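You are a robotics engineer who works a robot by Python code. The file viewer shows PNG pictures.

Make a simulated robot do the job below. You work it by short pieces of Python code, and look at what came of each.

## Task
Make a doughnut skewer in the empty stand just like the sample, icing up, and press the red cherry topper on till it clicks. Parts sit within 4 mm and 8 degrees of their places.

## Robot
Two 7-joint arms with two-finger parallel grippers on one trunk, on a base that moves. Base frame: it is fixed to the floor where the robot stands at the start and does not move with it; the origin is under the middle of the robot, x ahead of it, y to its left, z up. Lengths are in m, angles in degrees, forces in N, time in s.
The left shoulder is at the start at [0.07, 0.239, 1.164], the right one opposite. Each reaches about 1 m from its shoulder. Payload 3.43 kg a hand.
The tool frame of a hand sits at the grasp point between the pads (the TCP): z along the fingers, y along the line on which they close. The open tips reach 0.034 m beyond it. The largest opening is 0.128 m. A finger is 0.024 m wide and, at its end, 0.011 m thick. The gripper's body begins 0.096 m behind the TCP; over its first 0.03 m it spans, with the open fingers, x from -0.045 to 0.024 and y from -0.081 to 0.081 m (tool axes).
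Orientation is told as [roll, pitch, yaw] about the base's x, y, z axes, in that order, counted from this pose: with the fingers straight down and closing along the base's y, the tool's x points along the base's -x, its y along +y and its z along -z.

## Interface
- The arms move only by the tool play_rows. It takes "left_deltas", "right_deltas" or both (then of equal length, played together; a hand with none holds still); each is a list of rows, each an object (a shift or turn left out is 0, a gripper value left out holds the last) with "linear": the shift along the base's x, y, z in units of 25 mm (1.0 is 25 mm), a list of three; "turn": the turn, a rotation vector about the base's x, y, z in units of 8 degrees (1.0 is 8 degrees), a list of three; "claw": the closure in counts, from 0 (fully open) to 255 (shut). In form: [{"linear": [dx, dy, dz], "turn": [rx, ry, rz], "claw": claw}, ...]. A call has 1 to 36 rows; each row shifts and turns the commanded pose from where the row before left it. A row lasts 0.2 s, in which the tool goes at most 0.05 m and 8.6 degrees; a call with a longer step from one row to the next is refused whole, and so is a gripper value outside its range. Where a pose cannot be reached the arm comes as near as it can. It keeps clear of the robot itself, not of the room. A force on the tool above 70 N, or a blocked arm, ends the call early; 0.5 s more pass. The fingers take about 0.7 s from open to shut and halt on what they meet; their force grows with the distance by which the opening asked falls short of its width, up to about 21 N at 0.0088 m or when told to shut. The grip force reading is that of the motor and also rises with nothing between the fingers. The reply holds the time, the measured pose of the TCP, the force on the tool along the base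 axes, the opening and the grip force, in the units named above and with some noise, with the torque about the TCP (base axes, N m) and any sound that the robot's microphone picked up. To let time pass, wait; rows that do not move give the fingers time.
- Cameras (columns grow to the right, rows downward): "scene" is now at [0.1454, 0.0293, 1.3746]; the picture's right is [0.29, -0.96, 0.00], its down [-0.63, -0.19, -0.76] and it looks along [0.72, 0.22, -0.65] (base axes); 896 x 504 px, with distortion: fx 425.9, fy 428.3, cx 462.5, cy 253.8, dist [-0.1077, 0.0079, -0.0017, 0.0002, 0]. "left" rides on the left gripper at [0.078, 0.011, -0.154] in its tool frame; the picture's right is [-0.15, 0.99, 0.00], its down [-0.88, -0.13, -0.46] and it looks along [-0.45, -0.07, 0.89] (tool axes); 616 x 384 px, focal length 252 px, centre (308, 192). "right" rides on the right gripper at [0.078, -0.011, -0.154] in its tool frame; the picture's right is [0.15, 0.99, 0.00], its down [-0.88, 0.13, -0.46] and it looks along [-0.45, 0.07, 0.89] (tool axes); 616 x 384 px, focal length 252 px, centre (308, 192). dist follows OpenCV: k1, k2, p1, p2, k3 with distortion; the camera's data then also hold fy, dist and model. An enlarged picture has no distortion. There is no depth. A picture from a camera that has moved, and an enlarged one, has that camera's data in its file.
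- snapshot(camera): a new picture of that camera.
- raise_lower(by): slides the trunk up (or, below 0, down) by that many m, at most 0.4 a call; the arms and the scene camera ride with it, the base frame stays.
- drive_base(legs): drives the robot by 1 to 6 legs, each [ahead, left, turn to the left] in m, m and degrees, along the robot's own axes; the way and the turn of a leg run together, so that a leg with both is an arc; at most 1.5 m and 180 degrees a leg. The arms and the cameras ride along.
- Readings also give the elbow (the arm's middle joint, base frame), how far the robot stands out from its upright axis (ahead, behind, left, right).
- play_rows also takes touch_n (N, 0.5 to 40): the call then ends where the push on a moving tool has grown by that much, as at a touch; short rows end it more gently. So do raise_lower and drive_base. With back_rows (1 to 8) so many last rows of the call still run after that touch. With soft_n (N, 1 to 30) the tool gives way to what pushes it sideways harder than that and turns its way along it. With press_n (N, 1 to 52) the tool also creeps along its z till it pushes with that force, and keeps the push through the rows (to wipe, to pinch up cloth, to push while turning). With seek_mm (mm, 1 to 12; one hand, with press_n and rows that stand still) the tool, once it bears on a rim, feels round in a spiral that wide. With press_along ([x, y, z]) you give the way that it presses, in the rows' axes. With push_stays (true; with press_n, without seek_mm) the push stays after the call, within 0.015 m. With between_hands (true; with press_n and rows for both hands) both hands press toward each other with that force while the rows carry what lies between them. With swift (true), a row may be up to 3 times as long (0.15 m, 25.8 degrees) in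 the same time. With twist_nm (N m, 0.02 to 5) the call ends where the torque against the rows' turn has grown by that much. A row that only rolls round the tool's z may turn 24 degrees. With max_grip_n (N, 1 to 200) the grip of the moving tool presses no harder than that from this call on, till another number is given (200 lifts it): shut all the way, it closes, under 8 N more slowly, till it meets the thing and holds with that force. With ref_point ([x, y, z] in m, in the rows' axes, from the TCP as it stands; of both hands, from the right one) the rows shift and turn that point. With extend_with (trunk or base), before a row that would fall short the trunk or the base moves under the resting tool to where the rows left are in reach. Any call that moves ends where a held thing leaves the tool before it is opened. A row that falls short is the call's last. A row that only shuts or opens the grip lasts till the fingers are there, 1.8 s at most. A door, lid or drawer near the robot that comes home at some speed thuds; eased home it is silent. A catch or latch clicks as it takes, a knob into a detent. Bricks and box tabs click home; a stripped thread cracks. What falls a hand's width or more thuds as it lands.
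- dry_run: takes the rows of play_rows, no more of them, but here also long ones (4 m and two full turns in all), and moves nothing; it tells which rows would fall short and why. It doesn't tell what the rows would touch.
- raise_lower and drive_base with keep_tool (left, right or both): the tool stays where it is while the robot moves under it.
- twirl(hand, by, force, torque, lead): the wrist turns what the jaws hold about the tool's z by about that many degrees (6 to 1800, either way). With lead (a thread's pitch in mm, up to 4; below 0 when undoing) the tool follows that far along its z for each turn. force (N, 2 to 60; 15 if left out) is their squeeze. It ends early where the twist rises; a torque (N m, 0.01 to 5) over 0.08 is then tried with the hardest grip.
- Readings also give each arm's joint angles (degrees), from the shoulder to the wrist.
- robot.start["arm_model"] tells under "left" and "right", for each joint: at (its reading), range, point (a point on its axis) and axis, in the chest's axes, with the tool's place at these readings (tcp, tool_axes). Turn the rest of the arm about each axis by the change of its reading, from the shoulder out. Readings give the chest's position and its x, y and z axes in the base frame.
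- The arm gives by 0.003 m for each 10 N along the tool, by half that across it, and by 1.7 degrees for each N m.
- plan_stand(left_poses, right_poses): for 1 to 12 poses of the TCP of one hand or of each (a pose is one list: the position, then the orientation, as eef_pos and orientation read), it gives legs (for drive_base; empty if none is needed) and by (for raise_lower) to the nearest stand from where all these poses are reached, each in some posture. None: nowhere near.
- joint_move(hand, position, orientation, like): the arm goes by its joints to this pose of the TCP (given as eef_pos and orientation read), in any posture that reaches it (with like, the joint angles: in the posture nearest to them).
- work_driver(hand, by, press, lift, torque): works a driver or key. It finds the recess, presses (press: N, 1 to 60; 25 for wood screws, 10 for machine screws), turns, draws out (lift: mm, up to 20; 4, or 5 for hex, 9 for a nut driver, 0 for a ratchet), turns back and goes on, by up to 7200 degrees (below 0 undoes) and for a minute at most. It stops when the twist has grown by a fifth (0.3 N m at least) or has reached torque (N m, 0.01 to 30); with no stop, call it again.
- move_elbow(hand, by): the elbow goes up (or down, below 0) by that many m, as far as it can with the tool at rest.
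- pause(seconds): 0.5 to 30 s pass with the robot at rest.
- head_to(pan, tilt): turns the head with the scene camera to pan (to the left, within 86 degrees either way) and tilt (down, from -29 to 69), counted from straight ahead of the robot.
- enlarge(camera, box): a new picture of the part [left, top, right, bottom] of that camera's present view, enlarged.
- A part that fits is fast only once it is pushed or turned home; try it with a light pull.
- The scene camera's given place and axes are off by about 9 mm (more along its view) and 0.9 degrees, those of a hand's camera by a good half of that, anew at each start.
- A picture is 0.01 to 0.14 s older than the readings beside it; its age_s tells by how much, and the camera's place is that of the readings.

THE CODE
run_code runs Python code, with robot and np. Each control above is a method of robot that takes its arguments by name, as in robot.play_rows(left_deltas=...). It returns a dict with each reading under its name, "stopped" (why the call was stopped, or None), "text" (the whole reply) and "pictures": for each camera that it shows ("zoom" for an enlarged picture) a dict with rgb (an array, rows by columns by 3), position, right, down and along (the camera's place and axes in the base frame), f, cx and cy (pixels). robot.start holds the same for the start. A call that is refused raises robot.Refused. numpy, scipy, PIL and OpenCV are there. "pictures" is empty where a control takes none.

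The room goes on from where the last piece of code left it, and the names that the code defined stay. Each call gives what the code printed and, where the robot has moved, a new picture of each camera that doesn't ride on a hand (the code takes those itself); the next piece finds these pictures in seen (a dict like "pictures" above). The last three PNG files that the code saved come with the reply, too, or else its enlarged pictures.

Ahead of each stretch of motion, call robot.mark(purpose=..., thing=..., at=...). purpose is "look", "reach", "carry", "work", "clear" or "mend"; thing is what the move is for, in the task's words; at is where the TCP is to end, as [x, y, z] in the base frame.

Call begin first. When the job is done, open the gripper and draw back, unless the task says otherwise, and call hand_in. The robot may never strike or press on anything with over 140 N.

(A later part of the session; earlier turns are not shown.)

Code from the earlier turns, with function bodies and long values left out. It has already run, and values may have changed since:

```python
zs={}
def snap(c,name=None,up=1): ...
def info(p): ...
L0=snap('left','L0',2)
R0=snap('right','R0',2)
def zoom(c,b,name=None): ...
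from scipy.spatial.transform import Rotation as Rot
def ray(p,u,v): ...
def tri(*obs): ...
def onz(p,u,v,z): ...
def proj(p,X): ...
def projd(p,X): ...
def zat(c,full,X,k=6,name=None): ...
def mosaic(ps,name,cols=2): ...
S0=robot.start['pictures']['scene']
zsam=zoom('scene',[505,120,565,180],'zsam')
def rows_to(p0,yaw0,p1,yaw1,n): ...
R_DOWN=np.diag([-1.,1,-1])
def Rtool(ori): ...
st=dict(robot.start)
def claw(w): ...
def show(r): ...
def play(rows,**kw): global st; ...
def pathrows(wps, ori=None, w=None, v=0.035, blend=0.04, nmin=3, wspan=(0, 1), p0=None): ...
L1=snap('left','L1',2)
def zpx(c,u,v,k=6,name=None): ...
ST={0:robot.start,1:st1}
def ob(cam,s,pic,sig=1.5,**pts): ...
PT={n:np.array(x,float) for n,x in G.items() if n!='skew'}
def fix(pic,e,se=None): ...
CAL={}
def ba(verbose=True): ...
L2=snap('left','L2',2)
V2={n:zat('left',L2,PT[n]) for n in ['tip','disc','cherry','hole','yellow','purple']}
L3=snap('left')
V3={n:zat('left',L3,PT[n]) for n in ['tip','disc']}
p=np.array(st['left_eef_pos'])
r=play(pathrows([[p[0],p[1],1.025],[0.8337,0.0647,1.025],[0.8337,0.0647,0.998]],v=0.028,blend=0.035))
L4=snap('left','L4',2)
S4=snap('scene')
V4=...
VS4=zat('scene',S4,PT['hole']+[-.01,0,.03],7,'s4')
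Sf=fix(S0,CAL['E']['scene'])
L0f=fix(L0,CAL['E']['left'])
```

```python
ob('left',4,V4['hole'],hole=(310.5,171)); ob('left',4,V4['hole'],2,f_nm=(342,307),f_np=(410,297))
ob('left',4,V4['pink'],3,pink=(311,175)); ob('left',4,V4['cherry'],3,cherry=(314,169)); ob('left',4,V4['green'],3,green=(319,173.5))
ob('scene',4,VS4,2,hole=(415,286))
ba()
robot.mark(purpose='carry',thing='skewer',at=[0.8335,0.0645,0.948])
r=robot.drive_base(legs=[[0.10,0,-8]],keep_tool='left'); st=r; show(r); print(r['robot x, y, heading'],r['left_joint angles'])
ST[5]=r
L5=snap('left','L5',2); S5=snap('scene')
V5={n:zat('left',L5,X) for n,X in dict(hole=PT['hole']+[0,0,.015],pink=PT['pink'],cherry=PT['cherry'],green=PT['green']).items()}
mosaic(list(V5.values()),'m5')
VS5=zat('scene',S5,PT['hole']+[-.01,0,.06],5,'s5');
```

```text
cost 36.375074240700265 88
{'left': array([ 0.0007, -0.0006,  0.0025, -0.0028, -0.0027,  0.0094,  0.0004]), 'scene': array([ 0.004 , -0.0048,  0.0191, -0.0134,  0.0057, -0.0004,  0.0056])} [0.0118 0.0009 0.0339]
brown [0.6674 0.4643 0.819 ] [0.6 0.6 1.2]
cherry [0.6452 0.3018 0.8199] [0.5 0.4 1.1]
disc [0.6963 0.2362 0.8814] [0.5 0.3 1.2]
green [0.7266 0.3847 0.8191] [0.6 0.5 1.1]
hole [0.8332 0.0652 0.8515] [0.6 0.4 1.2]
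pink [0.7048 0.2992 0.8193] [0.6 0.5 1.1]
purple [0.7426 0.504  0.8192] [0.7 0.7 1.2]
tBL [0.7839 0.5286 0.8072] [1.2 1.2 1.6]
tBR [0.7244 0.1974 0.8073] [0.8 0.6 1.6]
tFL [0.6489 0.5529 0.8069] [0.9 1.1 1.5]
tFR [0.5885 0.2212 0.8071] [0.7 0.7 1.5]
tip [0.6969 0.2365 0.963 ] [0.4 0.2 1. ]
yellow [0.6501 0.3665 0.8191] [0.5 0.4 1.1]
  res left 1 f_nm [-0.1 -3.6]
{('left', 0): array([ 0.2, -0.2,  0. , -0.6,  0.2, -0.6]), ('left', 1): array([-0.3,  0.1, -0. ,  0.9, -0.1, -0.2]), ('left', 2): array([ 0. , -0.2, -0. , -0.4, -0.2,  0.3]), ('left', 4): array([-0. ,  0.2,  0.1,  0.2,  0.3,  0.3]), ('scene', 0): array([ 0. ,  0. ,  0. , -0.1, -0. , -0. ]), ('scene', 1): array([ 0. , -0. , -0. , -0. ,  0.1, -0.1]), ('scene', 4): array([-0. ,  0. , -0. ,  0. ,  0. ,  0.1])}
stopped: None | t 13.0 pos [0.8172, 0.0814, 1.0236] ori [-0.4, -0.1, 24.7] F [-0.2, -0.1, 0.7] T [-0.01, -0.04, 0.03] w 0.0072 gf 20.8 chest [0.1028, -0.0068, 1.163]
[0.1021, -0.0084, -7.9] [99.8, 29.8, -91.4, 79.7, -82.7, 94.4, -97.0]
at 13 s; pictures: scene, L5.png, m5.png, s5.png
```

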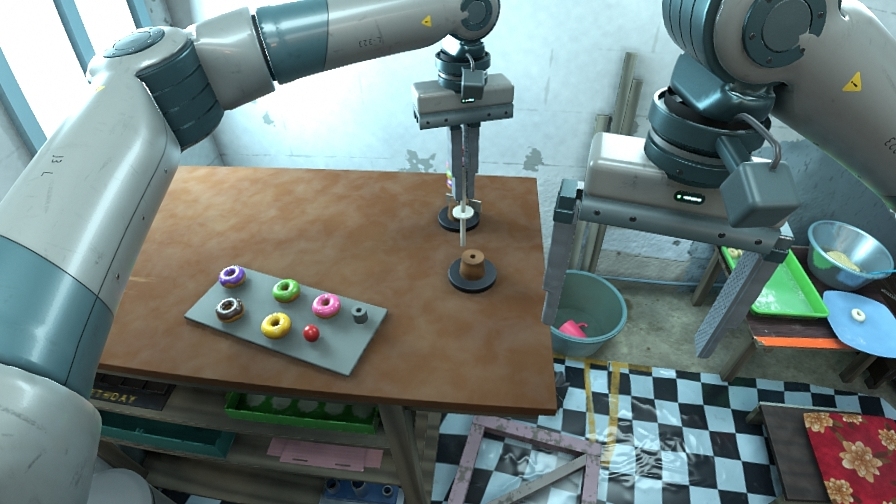

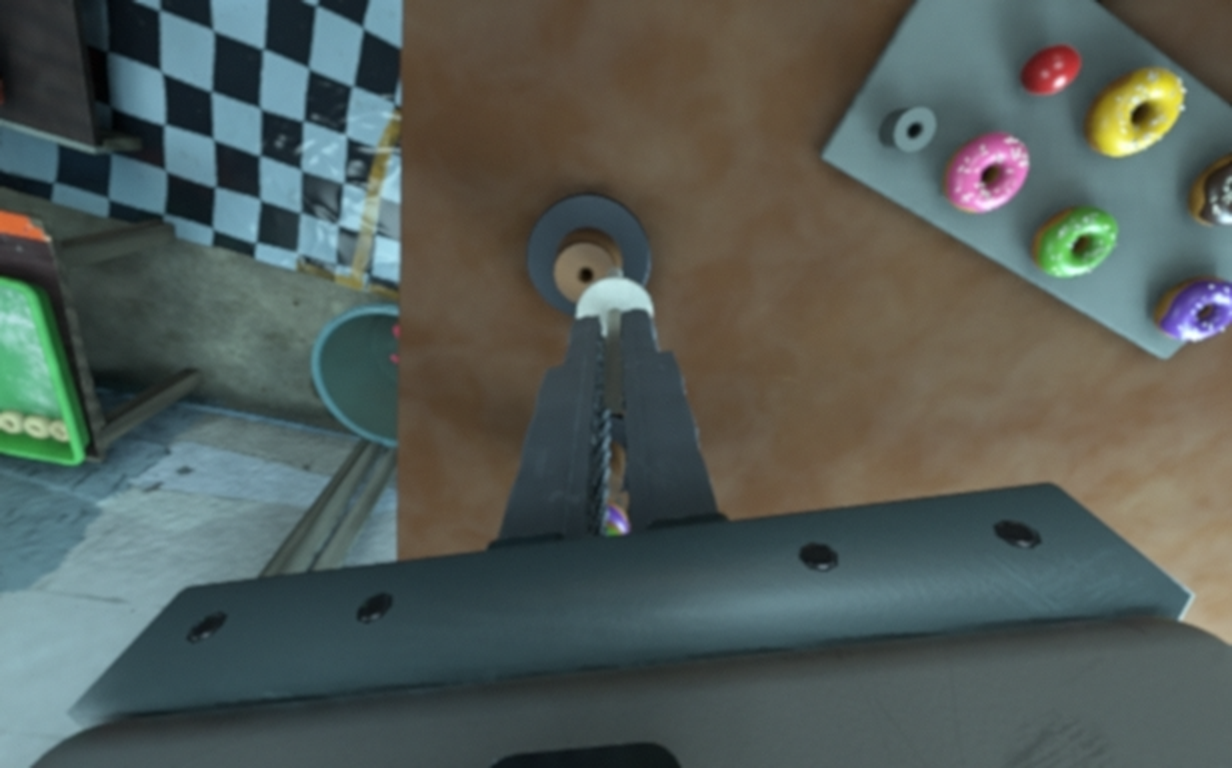

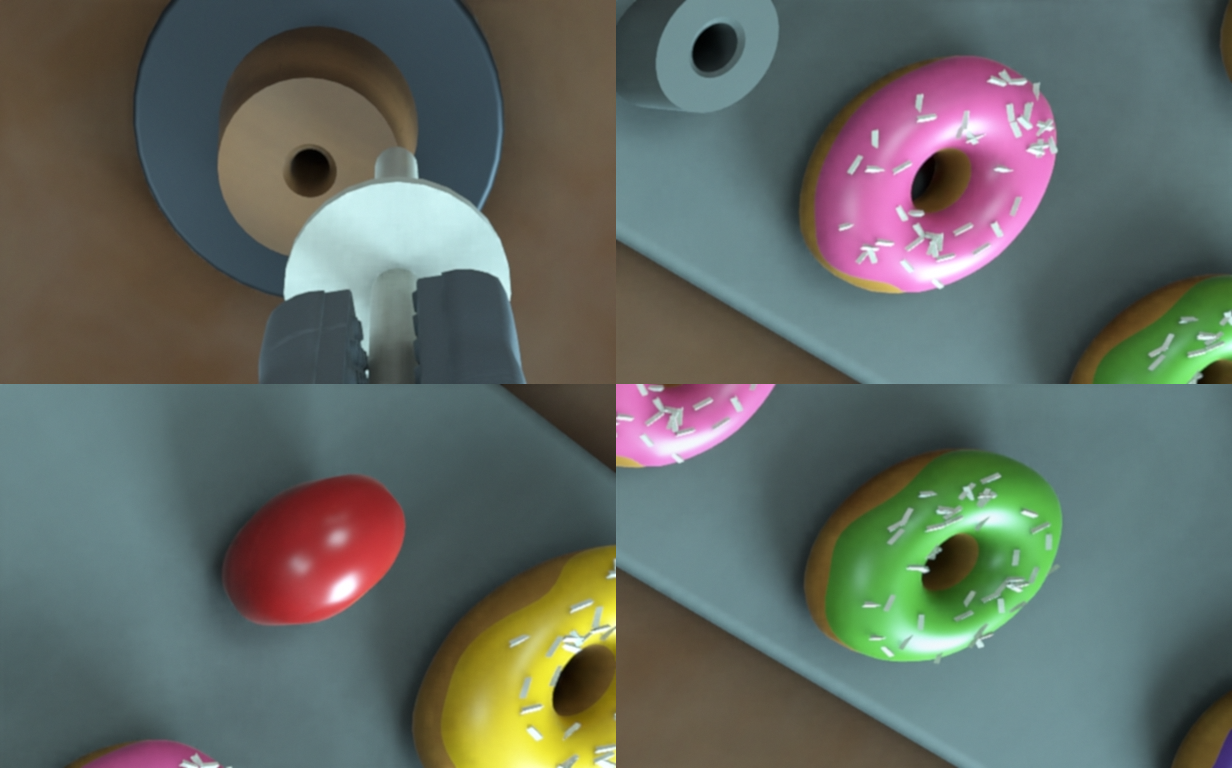

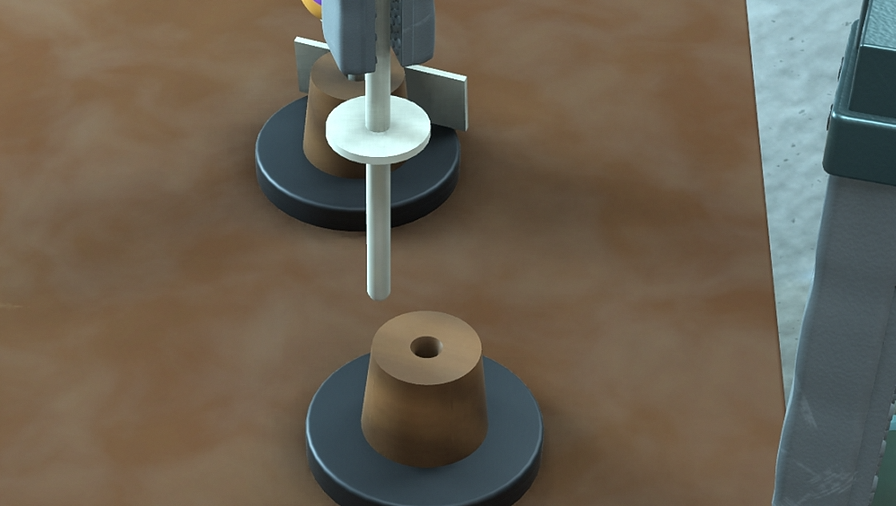

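```python
ob('left',5,V5['hole'],hole=(310,170)); ob('left',5,V5['hole'],2,f_nm=(350,289),f_np=(419,279))
ob('left',5,V5['pink'],3,pink=(312,174)); ob('left',5,V5['cherry'],3,cherry=(314,166)); ob('left',5,V5['green'],3,green=(317.5,171.5))
ob('scene',5,VS5,2,hole=(426,347),f_np=(366,72),f_nm=(401,66))
ba()
def FL(p,s=None): return fix(p,CAL['E']['left'],CAL['SE'].get(('left',s)))
def FS(p,s=None): return fix(p,CAL['E']['scene'],CAL['SE'].get(('scene',s)))
def totool(X,s=None): s=s or st; return Rtool(s['left_orientation']).T@(np.array(X)-s['left_eef_pos'])
def toworld(t,s=None): s=s or st; return Rtool(s['left_orientation'])@np.array(t)+s['left_eef_pos']
bot,e=tri((FL(V5['hole'],5),396,164),(FS(VS5,5),379,295)); print(bot,e,totool(bot))
dsc,e=tri((FL(V5['hole'],5),397.5,289),(FS(VS5,5),378,126)); print(dsc,e,totool(dsc))
print(totool([.6958,.236,.808],ST[3]),totool(PT['disc'],ST[3]))
tb=totool(bot)
tgt=PT['hole']+[0,0,.004]-Rtool([0,-0.2,25])@tb; print(tgt)
if np.linalg.norm(tgt-[.834,.065,.993])<.005:
    r=play(pathrows([tgt+[0,0,.01],tgt],ori=[0,-.2,25],v=0.012))
    ST[6]=r
    L6=snap('left'); S6=snap('scene')
    V6=zat('left',L6,PT['hole']+[0,0,.015],6,'v6')
    VS6=zat('scene',S6,PT['hole']+[-.01,0,.03],10,'s6');
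```

```text
cost 48.53509333260488 106
{'left': array([ 0.0006, -0.0003,  0.0024, -0.0021, -0.0024,  0.009 , -0.0004]), 'scene': array([ 0.005 , -0.0044,  0.0181, -0.013 ,  0.0048, -0.    ,  0.0055])} [0.0118 0.0009 0.0339]
brown [0.6672 0.4646 0.8189] [0.6 0.6 1.1]
cherry [0.6451 0.3018 0.8197] [0.5 0.4 1.1]
disc [0.6963 0.2362 0.8813] [0.5 0.3 1.2]
green [0.7265 0.3849 0.8189] [0.6 0.5 1.1]
hole [0.8334 0.065  0.8513] [0.5 0.3 1.1]
pink [0.7048 0.2992 0.8191] [0.6 0.5 1.1]
purple [0.7424 0.5044 0.8191] [0.6 0.7 1.2]
tBL [0.7837 0.5289 0.8071] [1.2 1.2 1.6]
tBR [0.7243 0.1974 0.8072] [0.8 0.5 1.6]
tFL [0.6486 0.5533 0.8068] [0.9 1.1 1.5]
tFR [0.5882 0.2211 0.807 ] [0.7 0.7 1.5]
tip [0.6969 0.2365 0.963 ] [0.4 0.2 1. ]
yellow [0.6499 0.3666 0.819 ] [0.5 0.4 1.1]
  res left 1 f_nm [-0.3 -4. ]
  res scene 5 f_np [ 4.7 -0.4]
{('left', 0): array([ 0.2, -0.2, -0. , -0.5,  0.3, -0.6]), ('left', 1): array([-0.4,  0.1, -0.1,  0.9, -0.2, -0.3]), ('left', 2): array([-0. , -0.2, -0.1, -0.3, -0.1,  0.3]), ('left', 4): array([-0. ,  0.3, -0. ,  0. , -0.1,  0.1]), ('left', 5): array([ 0.1, -0.1,  0.1,  0. ,  0.3,  0.2]), ('scene', 0): array([ 0. ,  0. , -0. , -0.1,  0.1,  0.1]), ('scene', 1): array([-0. ,  0. ,  0. ,  0. ,  0.1,  0.1]), ('scene', 4): array([-0. ,  0. , -0. ,  0.1,  0. ,  0.2]), ('scene', 5): array([ 0. , -0.1,  0. , -0.1, -0.1, -0.4])}
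[0.8178 0.0799 0.8872] [np.float64(0.4), np.float64(0.4)] [ 0.0003 -0.0007  0.1364]
[0.817  0.0804 0.9601] [np.float64(0.5), np.float64(0.5)] [ 0.0007 -0.0004  0.0635]
[0.0028 0.0002 0.1381] [ 0.0016 -0.      0.0648]
[0.833  0.0655 0.9917]
stopped: None | t 14.8 pos [0.8335, 0.065, 0.9914] ori [0.1, -0.3, 25.2] F [-0.5, 0.1, 0.2] T [-0.01, 0.01, 0.01] w 0.0072 gf 20.9 chest [0.1029, -0.007, 1.163]
   > left joints allow a turn about the tool's z of: [70.0, -270.0]
at 15 s; pictures: scene, v6.png, s6.png
```

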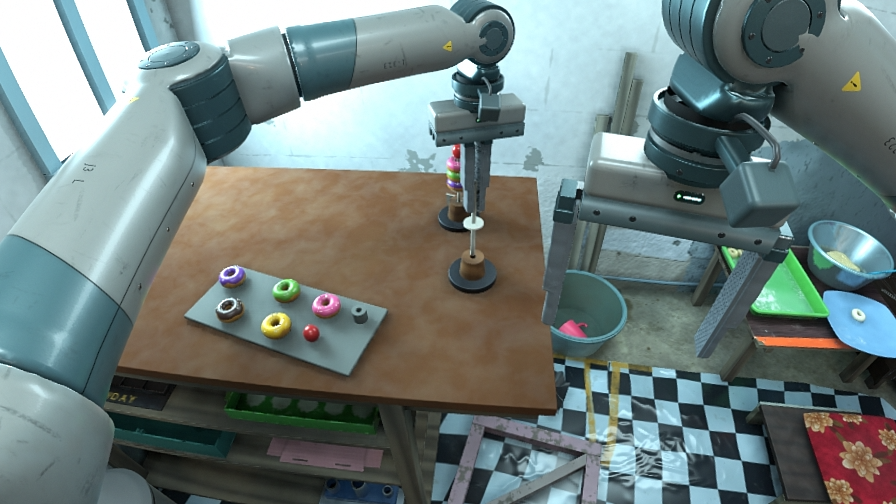

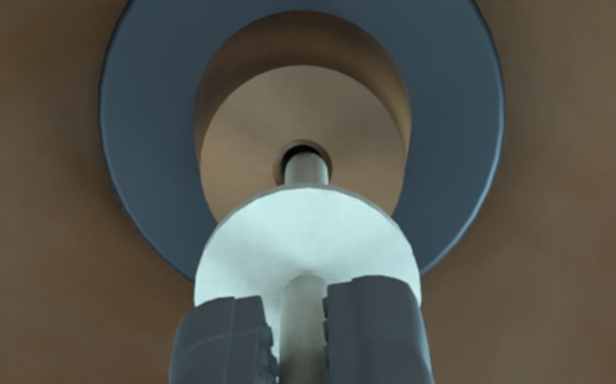

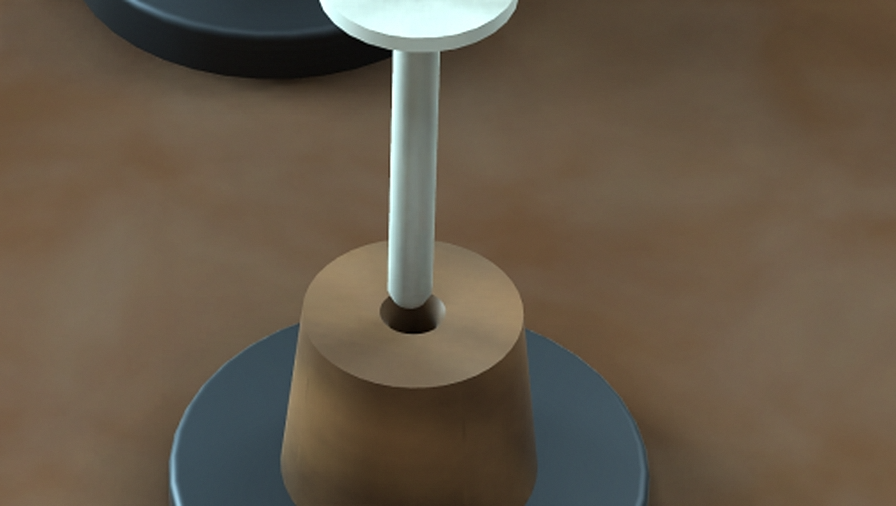

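```python
Zs=FS(zs['sample'],0); sh=onz(Zs,424,333,PT['hole'][2]); print('sample hole',sh)
def zonaxis(p,u,v,xy):
    o,d=ray(p,u,v); t=(np.array(xy[:2])-o[:2])@d[:2]/(d[:2]@d[:2]); return (o+t*d).round(4)
Z2=FS(zsam,0)
print('sample cherry',zonaxis(Z2,463,108,sh),'pink',zonaxis(Z2,448,214,sh),'green',zonaxis(Z2,438,289,sh),'purple',zonaxis(Z2,429,361,sh))
rows=[dict(linear=[0,-.0004/.025,-.002/.025])]+[dict(linear=[0,0,-.004/.025])]*9+[dict(linear=[0,0,-.002/.025])]*7
r=play(rows,touch_n=5)
S7=snap('scene'); VS7=zat('scene',S7,PT['hole']+[-.01,0,.04],5,'s7');
```

```text
sample hole [1.001  0.1162 0.8513]
sample cherry [1.001  0.1162 0.9675] pink [1.001  0.1166 0.9385] green [1.0009 0.1167 0.9172] purple [1.001  0.1166 0.8961]
stopped: stopped in row 16 (left hand): the force on the tool changed by as much as was asked; the commanded pose now lies on the row's line, as far along as the tool got | t 18.5 pos [0.8353, 0.0658, 0.949] ori [0.0, -0.2, 25.2] F [0.1, 0.5, 0.6] T [0.01, -0.05, 0.03] w 0.0072 gf 21.1 chest [0.1029, -0.0069, 1.1629]
   > left joints allow a turn about the tool's z of: [70.0, -270.0]
   > stopped in row 16 (left hand): the force on the tool changed by as much as was asked; the commanded pose now lies on the row's line, as far along as the tool got
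at 18 s; pictures: scene, s7.png
```

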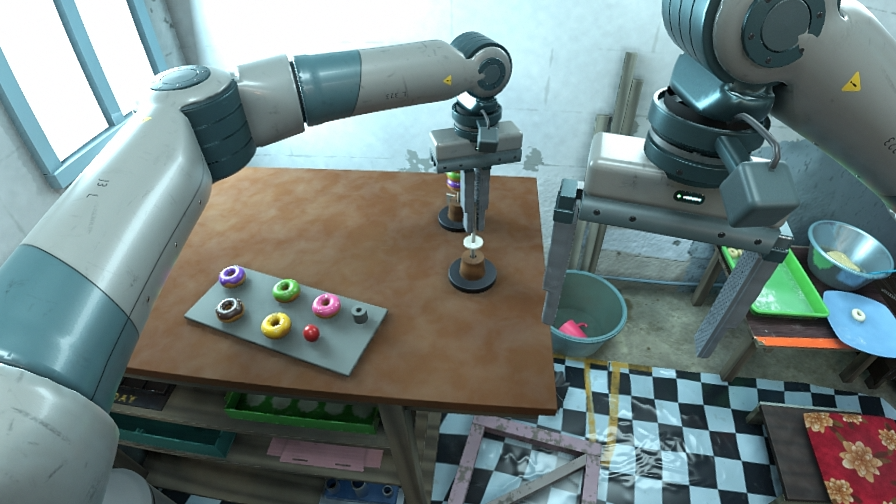

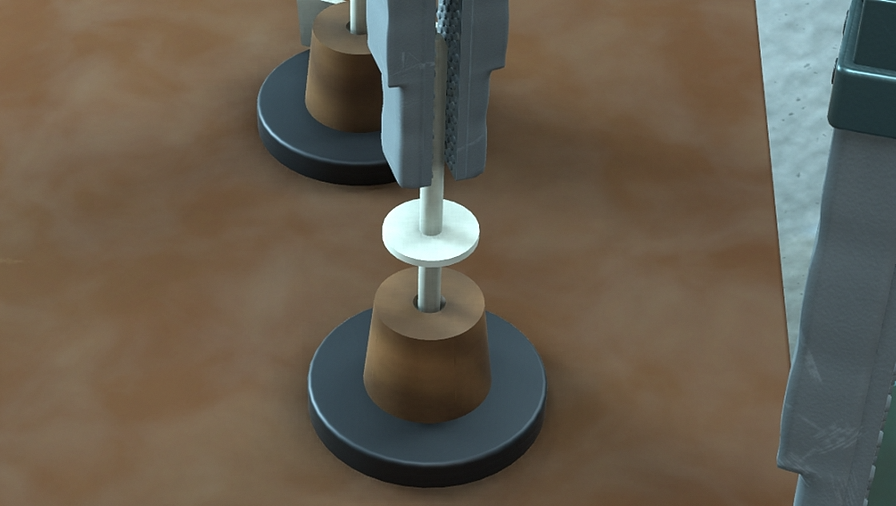

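```python
print('disc',zonaxis(FS(VS7),431,229,PT['hole']))
p=np.array(st['left_eef_pos'])
robot.mark(purpose='clear',thing='skewer',at=[p[0],p[1],1.03])
r=play([dict(claw=claw(.04))]); ST[8]=r
L8=snap('left'); S8=snap('scene')
V8={n:zat('left',L8,X) for n,X in dict(tip=[.8334,.065,.967],disc=[.8334,.065,.875]).items()}
VS8=zat('scene',S8,[.8334,.065,.91],5)
pp=PT['purple']; ZG=0.8445
robot.mark(purpose='reach',thing='purple doughnut',at=[pp[0],pp[1],ZG])
rows=pathrows([[p[0],p[1],1.05],[pp[0],pp[1],0.96],[pp[0],pp[1],0.885]],ori=[0,0,25],w=0.072,v=0.04,blend=0.035,wspan=(.1,.7))
print(len(rows),robot.dry_run(left_deltas=rows)['text'])
r=play(rows); ST[9]=r
L9=snap('left'); S9=snap('scene')
V9=zat('left',L9,pp,4); VS9=zat('scene',S9,pp+[0,0,.02],6)
mosaic([V8['tip'],V8['disc'],V9],'m8'); mosaic([VS8,VS9],'ms8')
```

```text
disc [0.8334 0.0645 0.8856]
stopped: None | t 19.0 pos [0.8355, 0.066, 0.9487] ori [0.0, -0.2, 25.2] F [-0.4, 0.0, 0.3] T [0.01, 0.0, 0.0] w 0.04 gf 0.0 chest [0.1029, -0.0069, 1.163]
   > left joints allow a turn about the tool's z of: [70.0, -270.0]
18 every row is in reach
stopped: None | t 23.8 pos [0.7396, 0.5034, 0.8832] ori [-0.2, 0.0, 25.2] F [-0.1, 0.3, 0.3] T [0.03, 0.01, 0.02] w 0.0721 gf 0.1 chest [0.104, -0.006, 1.165]
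   > left joints allow a turn about the tool's z of: [30.0, -300.0]
at 24 s; pictures: scene, m8.png, ms8.png
```

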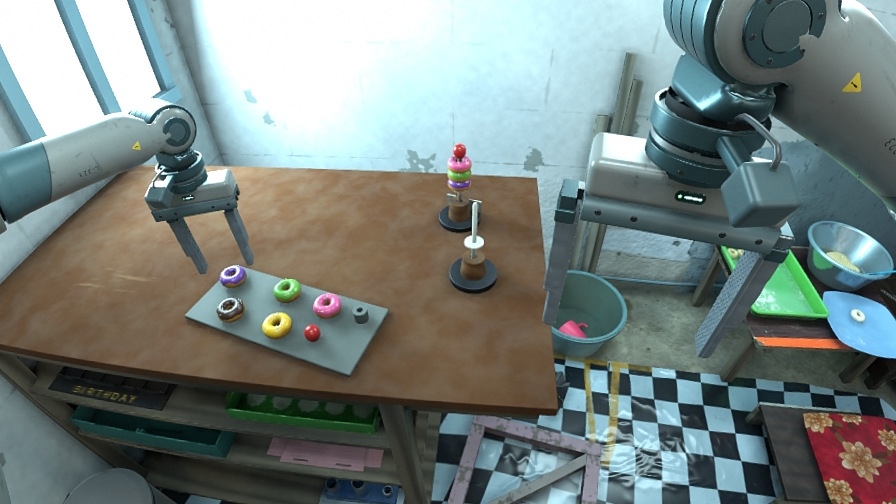

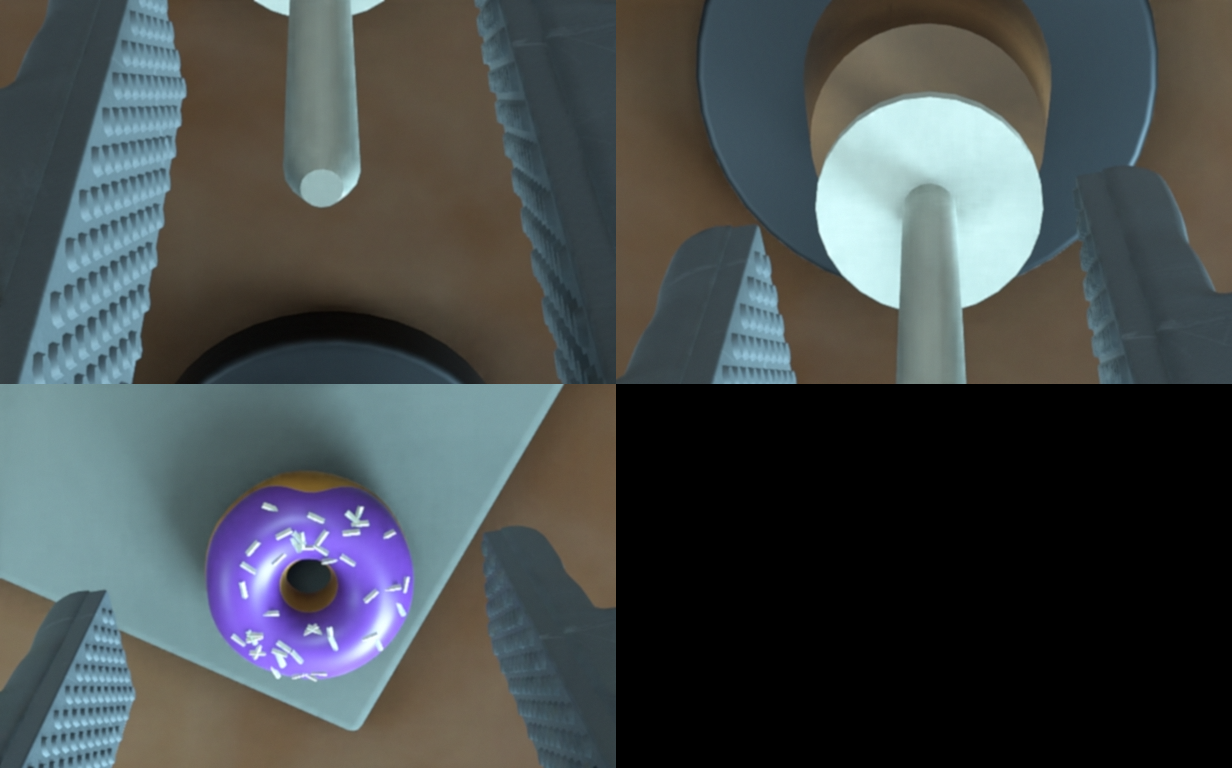

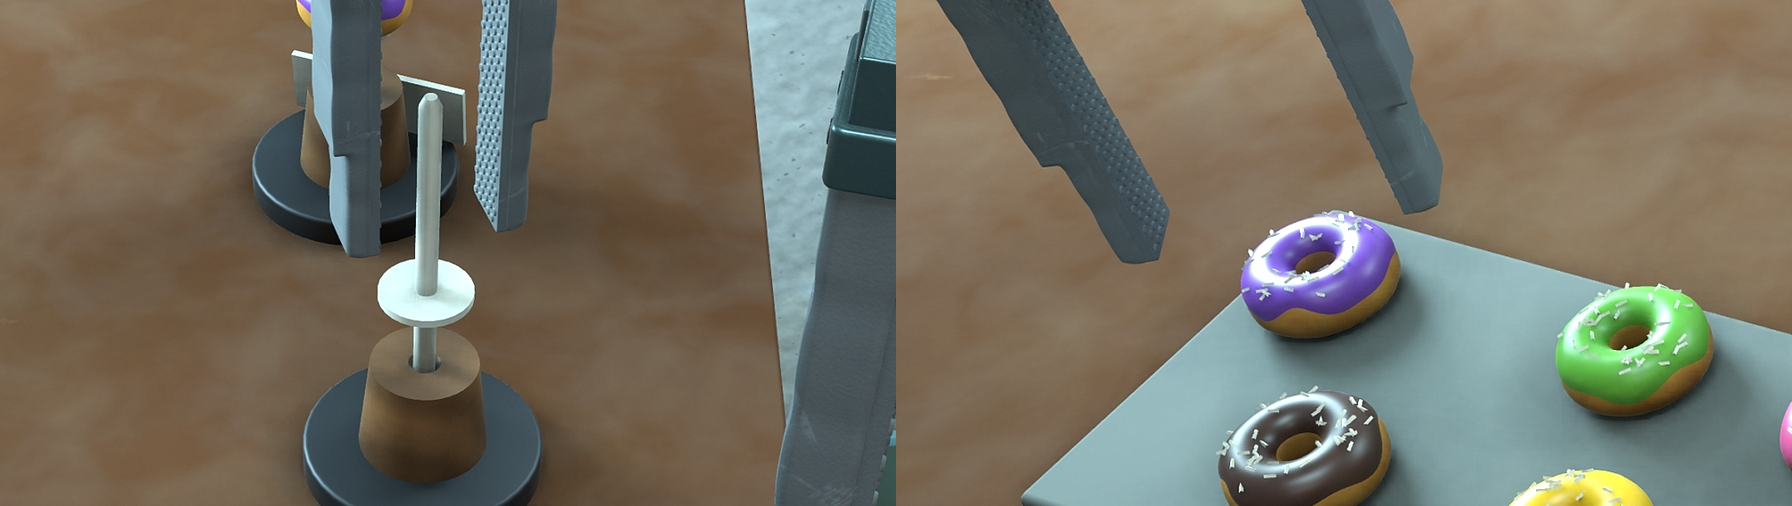

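```python
PT['tip2']=np.array([.834,.066,.967]); PT['disc2']=np.array([.834,.066,.885])
ob('left',8,V8['tip'],tip2=(321.5,188)); ob('left',8,V8['disc'],disc2=(313.5,204)); ob('left',8,V8['disc'],2,f_nm=(142,225),f_np=(461,175))
ob('scene',8,VS8,2,tip2=(430,97),disc2=(426,290),f_np=(379,255),f_nm=(498,231))
ob('left',9,V9,purple=(310,191.5)); ob('left',9,V9,2,f_nm=(106,206),f_np=(484,149)); ob('left',9,V9,3,tBL=(354,347))
ob('scene',9,VS9,2.5,purple=(425,275),green=(739,350),f_np=(262,260),f_nm=(508,213))
ba()
pp=PT['purple']
r=play(pathrows([[pp[0],pp[1],ZG]],ori=[0,0,25],v=0.015))
r=play([dict(claw=255)],max_grip_n=12); ST[10]=r
L10=snap('left'); S10=snap('scene')
V10=zat('left',L10,pp,4,'v10'); VS10=zat('scene',S10,pp+[0,0,.01],8,'s10')
```

```text
cost 110.3909159113106 132
{'left': array([ 0.0004,  0.    ,  0.0029, -0.0014, -0.0019,  0.0085, -0.0021]), 'scene': array([ 0.0057, -0.0054,  0.0181, -0.0143,  0.0034, -0.0015,  0.005 ])} [0.0118 0.001  0.0339]
brown [0.6668 0.465  0.8186] [0.5 0.5 1. ]
cherry [0.6448 0.3019 0.8196] [0.4 0.3 1. ]
disc [0.6963 0.2363 0.8809] [0.4 0.3 1.1]
disc2 [0.8346 0.0658 0.8849] [0.7 0.3 1.7]
green [0.7262 0.3852 0.8186] [0.5 0.4 1. ]
hole [0.8333 0.065  0.8512] [0.5 0.3 1.1]
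pink [0.7045 0.2994 0.8189] [0.5 0.4 1. ]
purple [0.7421 0.5052 0.8186] [0.5 0.4 1. ]
tBL [0.7835 0.5296 0.8069] [0.9 0.8 1.5]
tBR [0.7242 0.1974 0.807 ] [0.8 0.5 1.6]
tFL [0.6481 0.5537 0.8066] [0.8 1.  1.4]
tFR [0.588  0.2211 0.8068] [0.7 0.6 1.4]
tip [0.6971 0.2366 0.9627] [0.4 0.2 0.9]
tip2 [0.8351 0.0662 0.9668] [1.  0.4 1.7]
yellow [0.6496 0.3668 0.8187] [0.4 0.4 1. ]
  res left 1 f_nm [-0.3 -4.6]
  res scene 5 f_np [ 5.  -0.3]
  res left 8 f_np [-1.   4.6]
{('left', 0): array([ 0.1, -0.1, -0. , -0.2,  0.9, -0.3]), ('left', 1): array([-0.5,  0.2, -0.1,  1.2,  0.2, -0.1]), ('left', 2): array([-0.2, -0.2, -0.1, -0.2,  0.5,  0.4]), ('left', 4): array([-0.2,  0.3, -0.1,  0. ,  0.1,  0. ]), ('left', 5): array([-0.1, -0. ,  0. ,  0.1,  0.5,  0.1]), ('left', 8): array([ 1.3, -0.2,  0.5, -0.3, -3. , -0.5]), ('left', 9): array([-0.5, -0. , -0.2, -0.1,  1.1,  0.1]), ('scene', 0): array([ 0. ,  0. , -0. , -0.2,  0.1, -0. ]), ('scene', 1): array([-0. , -0. , -0. , -0.2,  0.3, -0.2]), ('scene', 4): array([-0. , -0. , -0. , -0.1,  0.1, -0.1]), ('scene', 5): array([ 0. , -0.1, -0. , -0.3,  0. , -0.7]), ('scene', 8): array([ 0.1,  0.1,  0.1,  0.8, -0.7,  0.8]), ('scene', 9): array([-0. ,  0. , -0. , -0.1,  0.3,  0.1])}
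stopped: None | t 25.2 pos [0.743, 0.5047, 0.8451] ori [0.2, 0.0, 24.5] F [0.1, -0.7, -0.1] T [-0.01, -0.01, -0.02] w 0.0721 gf 0.0 chest [0.103, -0.006, 1.1627]
   > left joints allow a turn about the tool's z of: [30.0, -300.0]
stopped: None | t 27.2 pos [0.7427, 0.5045, 0.8452] ori [0.0, -0.2, 24.6] F [0.0, 0.7, 2.5] T [0.04, -0.07, 0.03] w 0.0405 gf 6.4 chest [0.1031, -0.0062, 1.1627]
   > left joints allow a turn about the tool's z of: [30.0, -300.0]
at 27 s; pictures: scene, v10.png, s10.png
```

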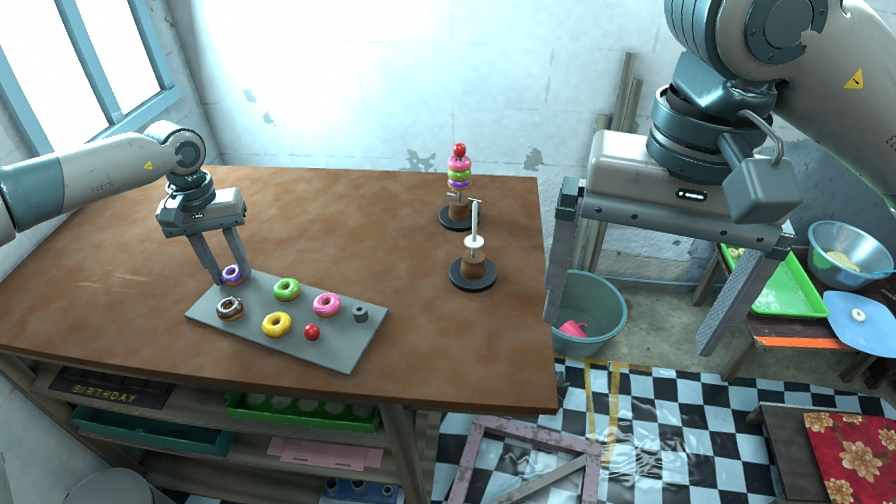

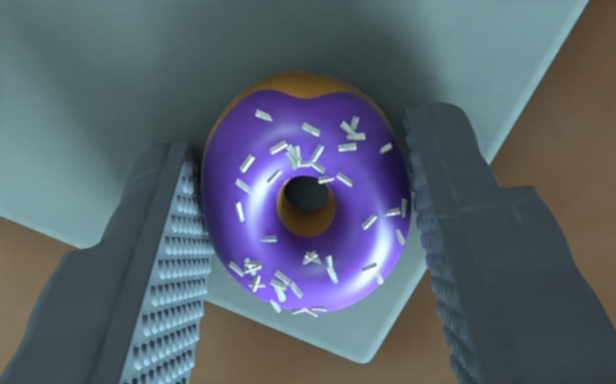

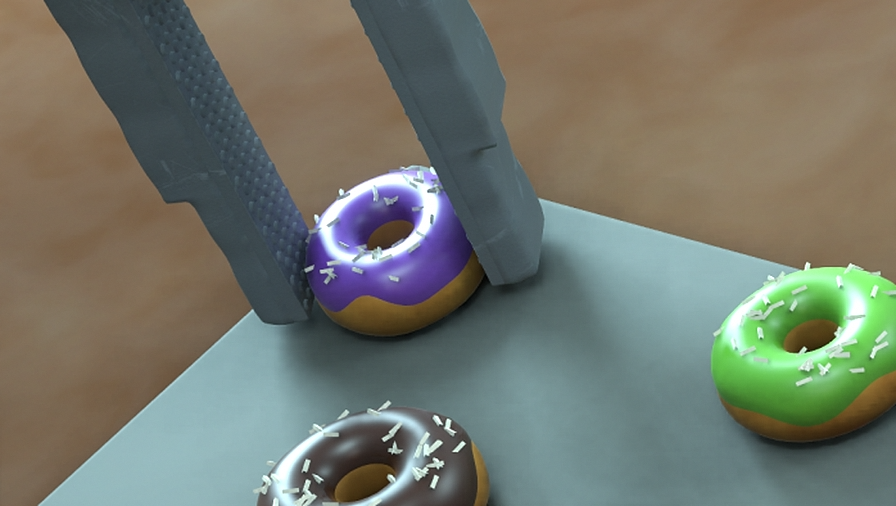

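```python
p=np.array(st['left_eef_pos']); tip=PT['tip2']
robot.mark(purpose='carry',thing='purple doughnut',at=[.8345,.066,.9235])
rows=pathrows([[p[0],p[1],0.93],[tip[0]-.02,tip[1]+.1,1.04],[tip[0],tip[1],1.04],[tip[0],tip[1],1.012]],ori=[0,0,25],v=0.04,blend=0.04)
r=play(rows,max_grip_n=4); ST[11]=r
L11=snap('left'); S11=snap('scene')
V11=zat('left',L11,tip+[0,0,.0],4,'v11'); VS11=zat('scene',S11,tip+[0,0,.0],7,'s11')
def camR(pic):
    Rc=np.stack([pic['right'],pic['down'],pic['along']],1); U,_,Vt=np.linalg.svd(Rc); return U@Vt
for s,pic in [(0,L0),(1,L1),(2,L2),(3,L3),(4,L4),(5,L5),(6,L6),(8,L8),(8,V8['tip']),(8,V8['disc']),(9,L9),(10,L10),(11,L11)]:
    Rt=Rtool(ST[s]['left_orientation'])
    print(s,totool(pic['position'],ST[s]),Rot.from_matrix(Rt.T@camR(pic)).as_rotvec(degrees=True).round(2),pic['age_s'])
```

```text
stopped: None | t 32.1 pos [0.8357, 0.065, 1.0129] ori [-0.1, 0.0, 25.2] F [0.0, 0.4, 0.6] T [0.02, -0.03, -0.04] w 0.0397 gf 4.8 chest [0.1037, -0.0071, 1.165]
   > left joints allow a turn about the tool's z of: [70.0, -270.0]
0 [ 0.0765  0.0119 -0.1537] [-20.05 -23.27  96.33] 0.036
1 [ 0.0756  0.0109 -0.1534] [-20.05 -23.32  96.3 ] 0.036
2 [ 0.0758  0.0114 -0.1544] [-20.03 -23.13  96.42] 0.037
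3 [ 0.0765  0.0115 -0.1528] [-20.07 -23.18  96.26] 0.041
4 [ 0.0767  0.0106 -0.1552] [-20.07 -23.2   96.28] 0.017
5 [ 0.0768  0.0113 -0.1536] [-20.21 -23.35  96.19] 0.042
6 [ 0.0764  0.0109 -0.153 ] [-20.15 -23.09  96.44] 0.03
8 [ 0.0781  0.0128 -0.153 ] [-20.   -23.21  96.41] 0.034
8 [ 0.0781  0.0128 -0.153 ] [-20.   -23.21  96.41] 0.034
8 [ 0.0781  0.0128 -0.153 ] [-20.   -23.21  96.41] 0.034
9 [ 0.0758  0.0109 -0.1548] [-20.14 -23.29  96.52] 0.022
10 [ 0.0761  0.0121 -0.1538] [-20.11 -23.37  96.29] 0.037
11 [ 0.0755  0.0119 -0.153 ] [-19.96 -23.    96.48] 0.026
at 32 s; pictures: scene, v11.png, s11.png
```

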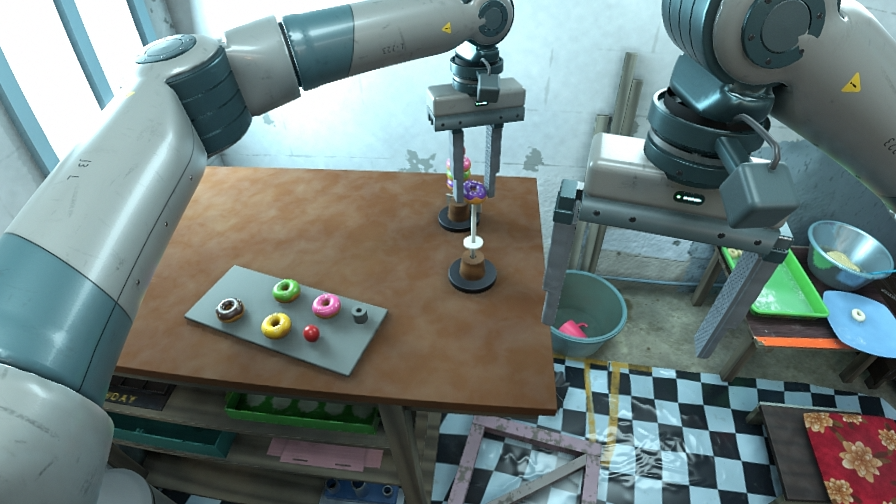

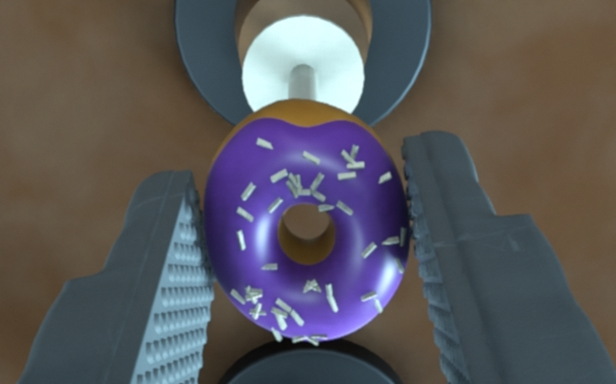

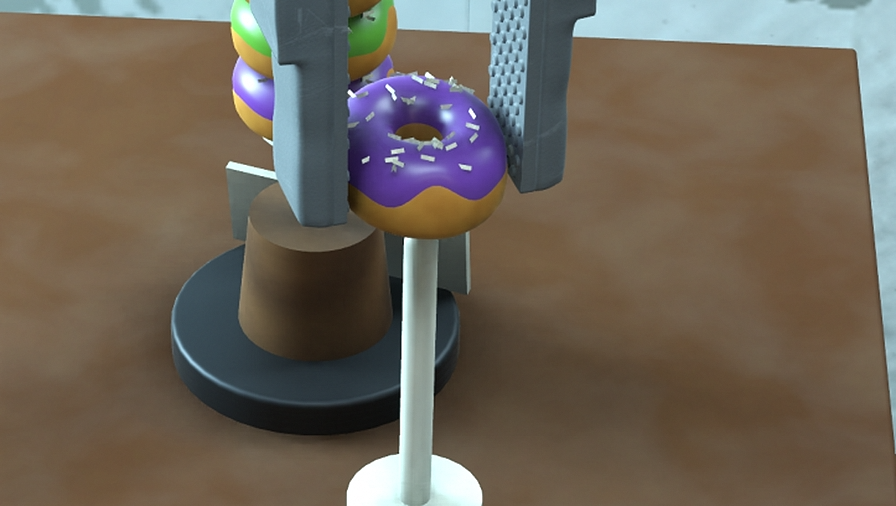

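```python
pairs=[(0,L0),(1,L1),(2,L2),(3,L3),(4,L4),(5,L5),(6,L6),(8,L8),(9,L9),(10,L10),(11,L11)]
tc=np.mean([totool(pic['position'],ST[s]) for s,pic in pairs],0)
Rtc=Rot.from_matrix([Rtool(ST[s]['left_orientation']).T@camR(pic) for s,pic in pairs]).mean().as_matrix()
def refine(s,pic):
    Rt=camR(pic)@Rtc.T; q=dict(s); q['left_eef_pos']=pic['position']-Rt@tc
    q['left_orientation']=Rot.from_matrix(Rt@R_DOWN).as_euler('xyz',degrees=True); return q
for s,pic in pairs: ST[s]=refine(ST[s],pic); print(s,ST[s]['left_eef_pos'],ST[s]['left_orientation'].round(2))
st=ST[11]
ob('left',11,V11,1.5,disc2=(303,77))
ba()
dz=ST[10]['left_eef_pos'][2]-PT['purple'][2]
c=onz(FL(V11),306.5,220.5,st['left_eef_pos'][2]-dz); print('doughnut',c,totool(c),dz)
print(tri((FL(V11),306.5,220.5),(FS(VS11),423,156)))
print('rod in scene',zonaxis(FS(VS11),421,240,PT['tip2']),zonaxis(FS(VS11),415,500,PT['disc2']))
```

```text
0 [0.5083 0.4244 1.1271] [-0.15  0.08  0.01]
1 [0.6886 0.2416 1.0318] [ 0.21  0.15 25.23]
2 [0.6976 0.2364 0.9454] [-0.15 -0.02 24.65]
3 [0.6968 0.2369 0.9452] [-0.2  -0.48 24.7 ]
4 [0.8216 0.0795 1.0235] [-0.21 -0.29 24.68]
5 [0.8172 0.0813 1.0237] [-0.44 -0.26 24.84]
6 [0.8335 0.0646 0.9906] [ 0.24 -0.27 25.15]
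8 [0.8333 0.0662 0.9479] [-0.03 -0.14 25.15]
9 [0.7405 0.5031 0.8844] [-0.17 -0.08 25.03]
10 [0.7431 0.5051 0.8454] [-0.09 -0.32 24.63]
11 [0.8357 0.0657 1.0119] [ 0.    0.21 25.13]
cost 57.23478795586807 134
{'left': array([ 0.0001, -0.0002,  0.003 , -0.0025, -0.0006,  0.0101, -0.0023]), 'scene': array([ 0.0063, -0.005 ,  0.0189, -0.0141,  0.0026,  0.0011,  0.0049])} [0.0118 0.0009 0.0339]
brown [0.6677 0.4654 0.8187] [0.5 0.5 1. ]
cherry [0.6454 0.3022 0.8195] [0.4 0.3 1. ]
disc [0.6969 0.2363 0.8806] [0.4 0.3 1.1]
disc2 [0.8331 0.0658 0.8838] [0.6 0.3 1.7]
green [0.727  0.3854 0.8187] [0.5 0.4 1. ]
hole [0.8339 0.0649 0.8507] [0.5 0.3 1.1]
pink [0.7052 0.2997 0.8189] [0.5 0.4 1. ]
purple [0.743  0.5054 0.8189] [0.5 0.4 1. ]
tBL [0.7845 0.5298 0.8071] [0.9 0.8 1.5]
tBR [0.7247 0.1975 0.807 ] [0.8 0.5 1.6]
tFL [0.649  0.5543 0.8068] [0.8 1.  1.4]
tFR [0.5886 0.2214 0.8067] [0.7 0.6 1.4]
tip [0.6977 0.2365 0.9624] [0.4 0.2 0.9]
tip2 [0.8336 0.0662 0.9658] [1.  0.3 1.7]
yellow [0.6503 0.3672 0.8187] [0.4 0.4 1. ]
  res scene 5 f_np [ 4.7 -0.6]
  res left 11 disc2 [ 2.7 -0.9]
{('left', 0): array([-0. ,  0.1,  0. , -0.5,  0.2, -0.2]), ('left', 1): array([ 0. , -0. ,  0.1,  1.1,  0.1, -0. ]), ('left', 2): array([ 0.1, -0.1, -0.1, -0.2, -0.1,  0.2]), ('left', 4): array([ 0.1, -0.1, -0. , -0.4, -0.3, -0.3]), ('left', 5): array([ 0. , -0.1, -0. , -0.5, -0. , -0.1]), ('left', 8): array([ 0.1, -0.1,  0. , -0.3, -0.2, -0.2]), ('left', 9): array([ 0. , -0. ,  0. , -0.1, -0.2, -0. ]), ('left', 11): array([-0.2,  0.3, -0. ,  1. ,  0.7,  0.3]), ('scene', 0): array([ 0. ,  0. ,  0. , -0.1, -0.2, -0. ]), ('scene', 1): array([ 0. , -0.1,  0. , -0.2, -0.2, -0.4]), ('scene', 4): array([ 0. , -0. ,  0. , -0.1, -0.3, -0.2]), ('scene', 5): array([ 0. , -0.1,  0. , -0.3, -0.3, -0.6]), ('scene',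 8): array([-0.1,  0.2, -0.1,  0.8,  0.9,  1.2]), ('scene', 9): array([-0. , -0. , -0. , -0.1,  0.1, -0. ])}
doughnut [0.8348 0.0655 0.9854] [0.0008 0.0002 0.0265] 0.026526572880380628
(array([0.8346, 0.065 , 0.9859]), [np.float64(0.5), np.float64(0.5)])
rod in scene [0.8338 0.0645 0.9631] [0.8332 0.0644 0.8841]
at 32 s; pictures: none, as the robot has not moved
```

```python
def down(dxy,dz,step=.005,turn=None):
    n=int(np.ceil((dz-.004)/step)); s=(dz-.004)/n
    rows=[dict(linear=[0,0,-s/.025]) for _ in range(n)]+[dict(linear=[0,0,-.002/.025]) for _ in range(2)]
    rows[0]['linear'][:2]=[float(dxy[0]/.025),float(dxy[1]/.025)]
    if turn is not None: rows[0]['turn']=[float(t/8) for t in turn]
    return rows
r=play(down([-.001,-.0004],1.0119-.9215),touch_n=3)
L12=snap('left'); S12=snap('scene'); st=ST[12]=refine(r,L12); print(st['left_eef_pos'])
V12=zat('left',L12,PT['disc2']+[0,0,.02],3,'v12'); VS12=zat('scene',S12,PT['disc2']+[0,0,.01],7,'s12')
```

```text
stopped: None | t 36.4 pos [0.8343, 0.0664, 0.9242] ori [-0.1, 0.0, 25.2] F [0.3, 0.8, 1.0] T [-0.03, 0.01, 0.01] w 0.0397 gf 4.8 chest [0.1048, -0.0068, 1.1635]
   > left joints allow a turn about the tool's z of: [70.0, -270.0]
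[0.833  0.0662 0.9234]
at 36 s; pictures: scene, v12.png, s12.png
```

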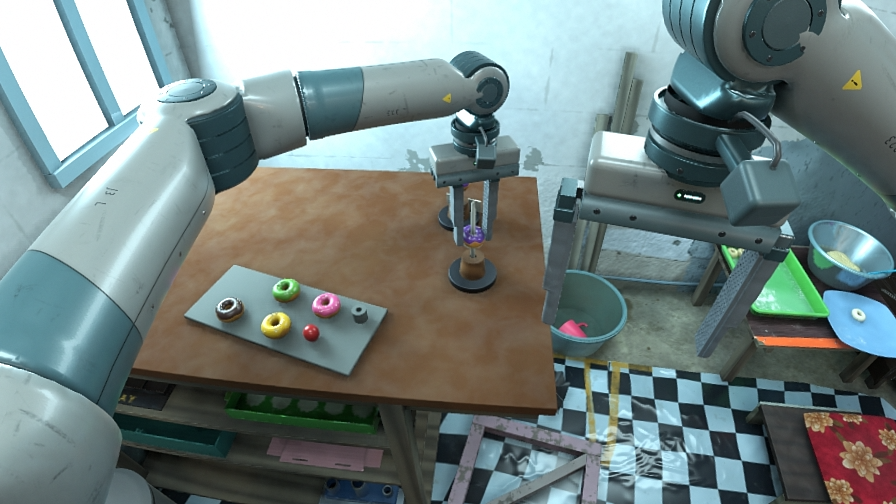

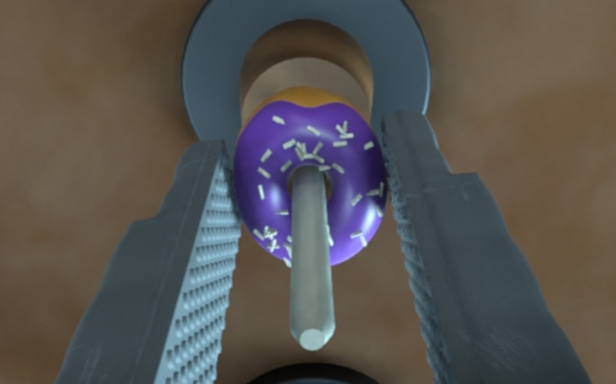

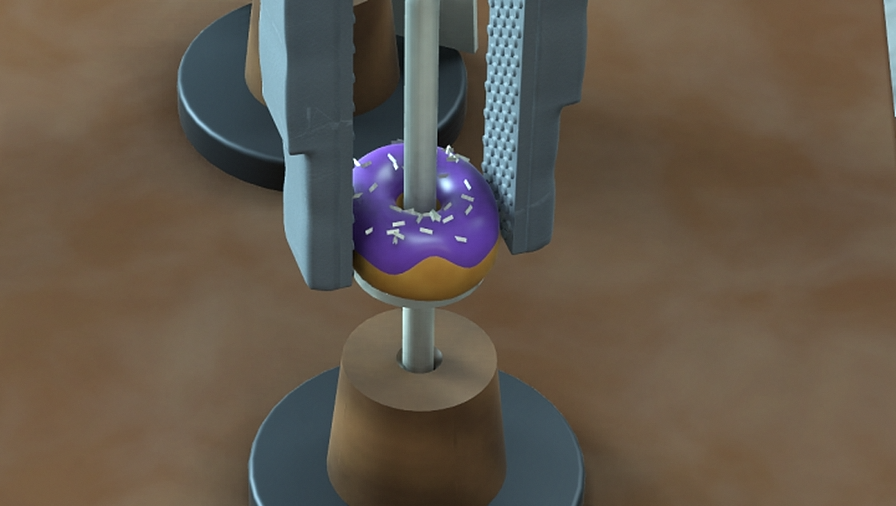

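```python
p=np.array(st['left_eef_pos'])
robot.mark(purpose='clear',thing='purple doughnut',at=[p[0],p[1],1.03])
r=play([dict(claw=claw(.068))])
L13=snap('left'); S13=snap('scene'); st=ST[13]=refine(r,L13)
V13=zat('left',L13,PT['disc2']+[0,0,.03],3)
pp=PT['green']
robot.mark(purpose='reach',thing='green doughnut',at=[pp[0],pp[1],ZG])
rows=pathrows([[p[0],p[1],1.045],[pp[0],pp[1],0.95],[pp[0],pp[1],0.88]],ori=[0,0,25],v=0.04,blend=0.035)
r=play(rows)
L14=snap('left'); S14=snap('scene'); st=ST[14]=refine(r,L14); print(st['left_eef_pos'])
V14=zat('left',L14,pp,4); VS14=zat('scene',S14,PT['disc2']+[0,0,.035],5,'s14')
mosaic([V13,V14],'m14')
```

```text
stopped: None | t 37.0 pos [0.8337, 0.0662, 0.9204] ori [-0.1, 0.0, 25.2] F [0.4, -0.4, -0.1] T [-0.02, 0.02, 0.02] w 0.0679 gf 0.1 chest [0.1048, -0.0068, 1.1635]
   > left joints allow a turn about the tool's z of: [70.0, -270.0]
stopped: None | t 40.9 pos [0.7275, 0.3861, 0.8798] ori [0.2, -0.2, 25.3] F [0.3, -0.5, -0.5] T [0.0, 0.01, 0.01] w 0.0679 gf 0.0 chest [0.1035, -0.0043, 1.1648]
   > left joints allow a turn about the tool's z of: [50.0, -280.0]
[0.727  0.3841 0.8798]
at 41 s; pictures: scene, s14.png, m14.png
```

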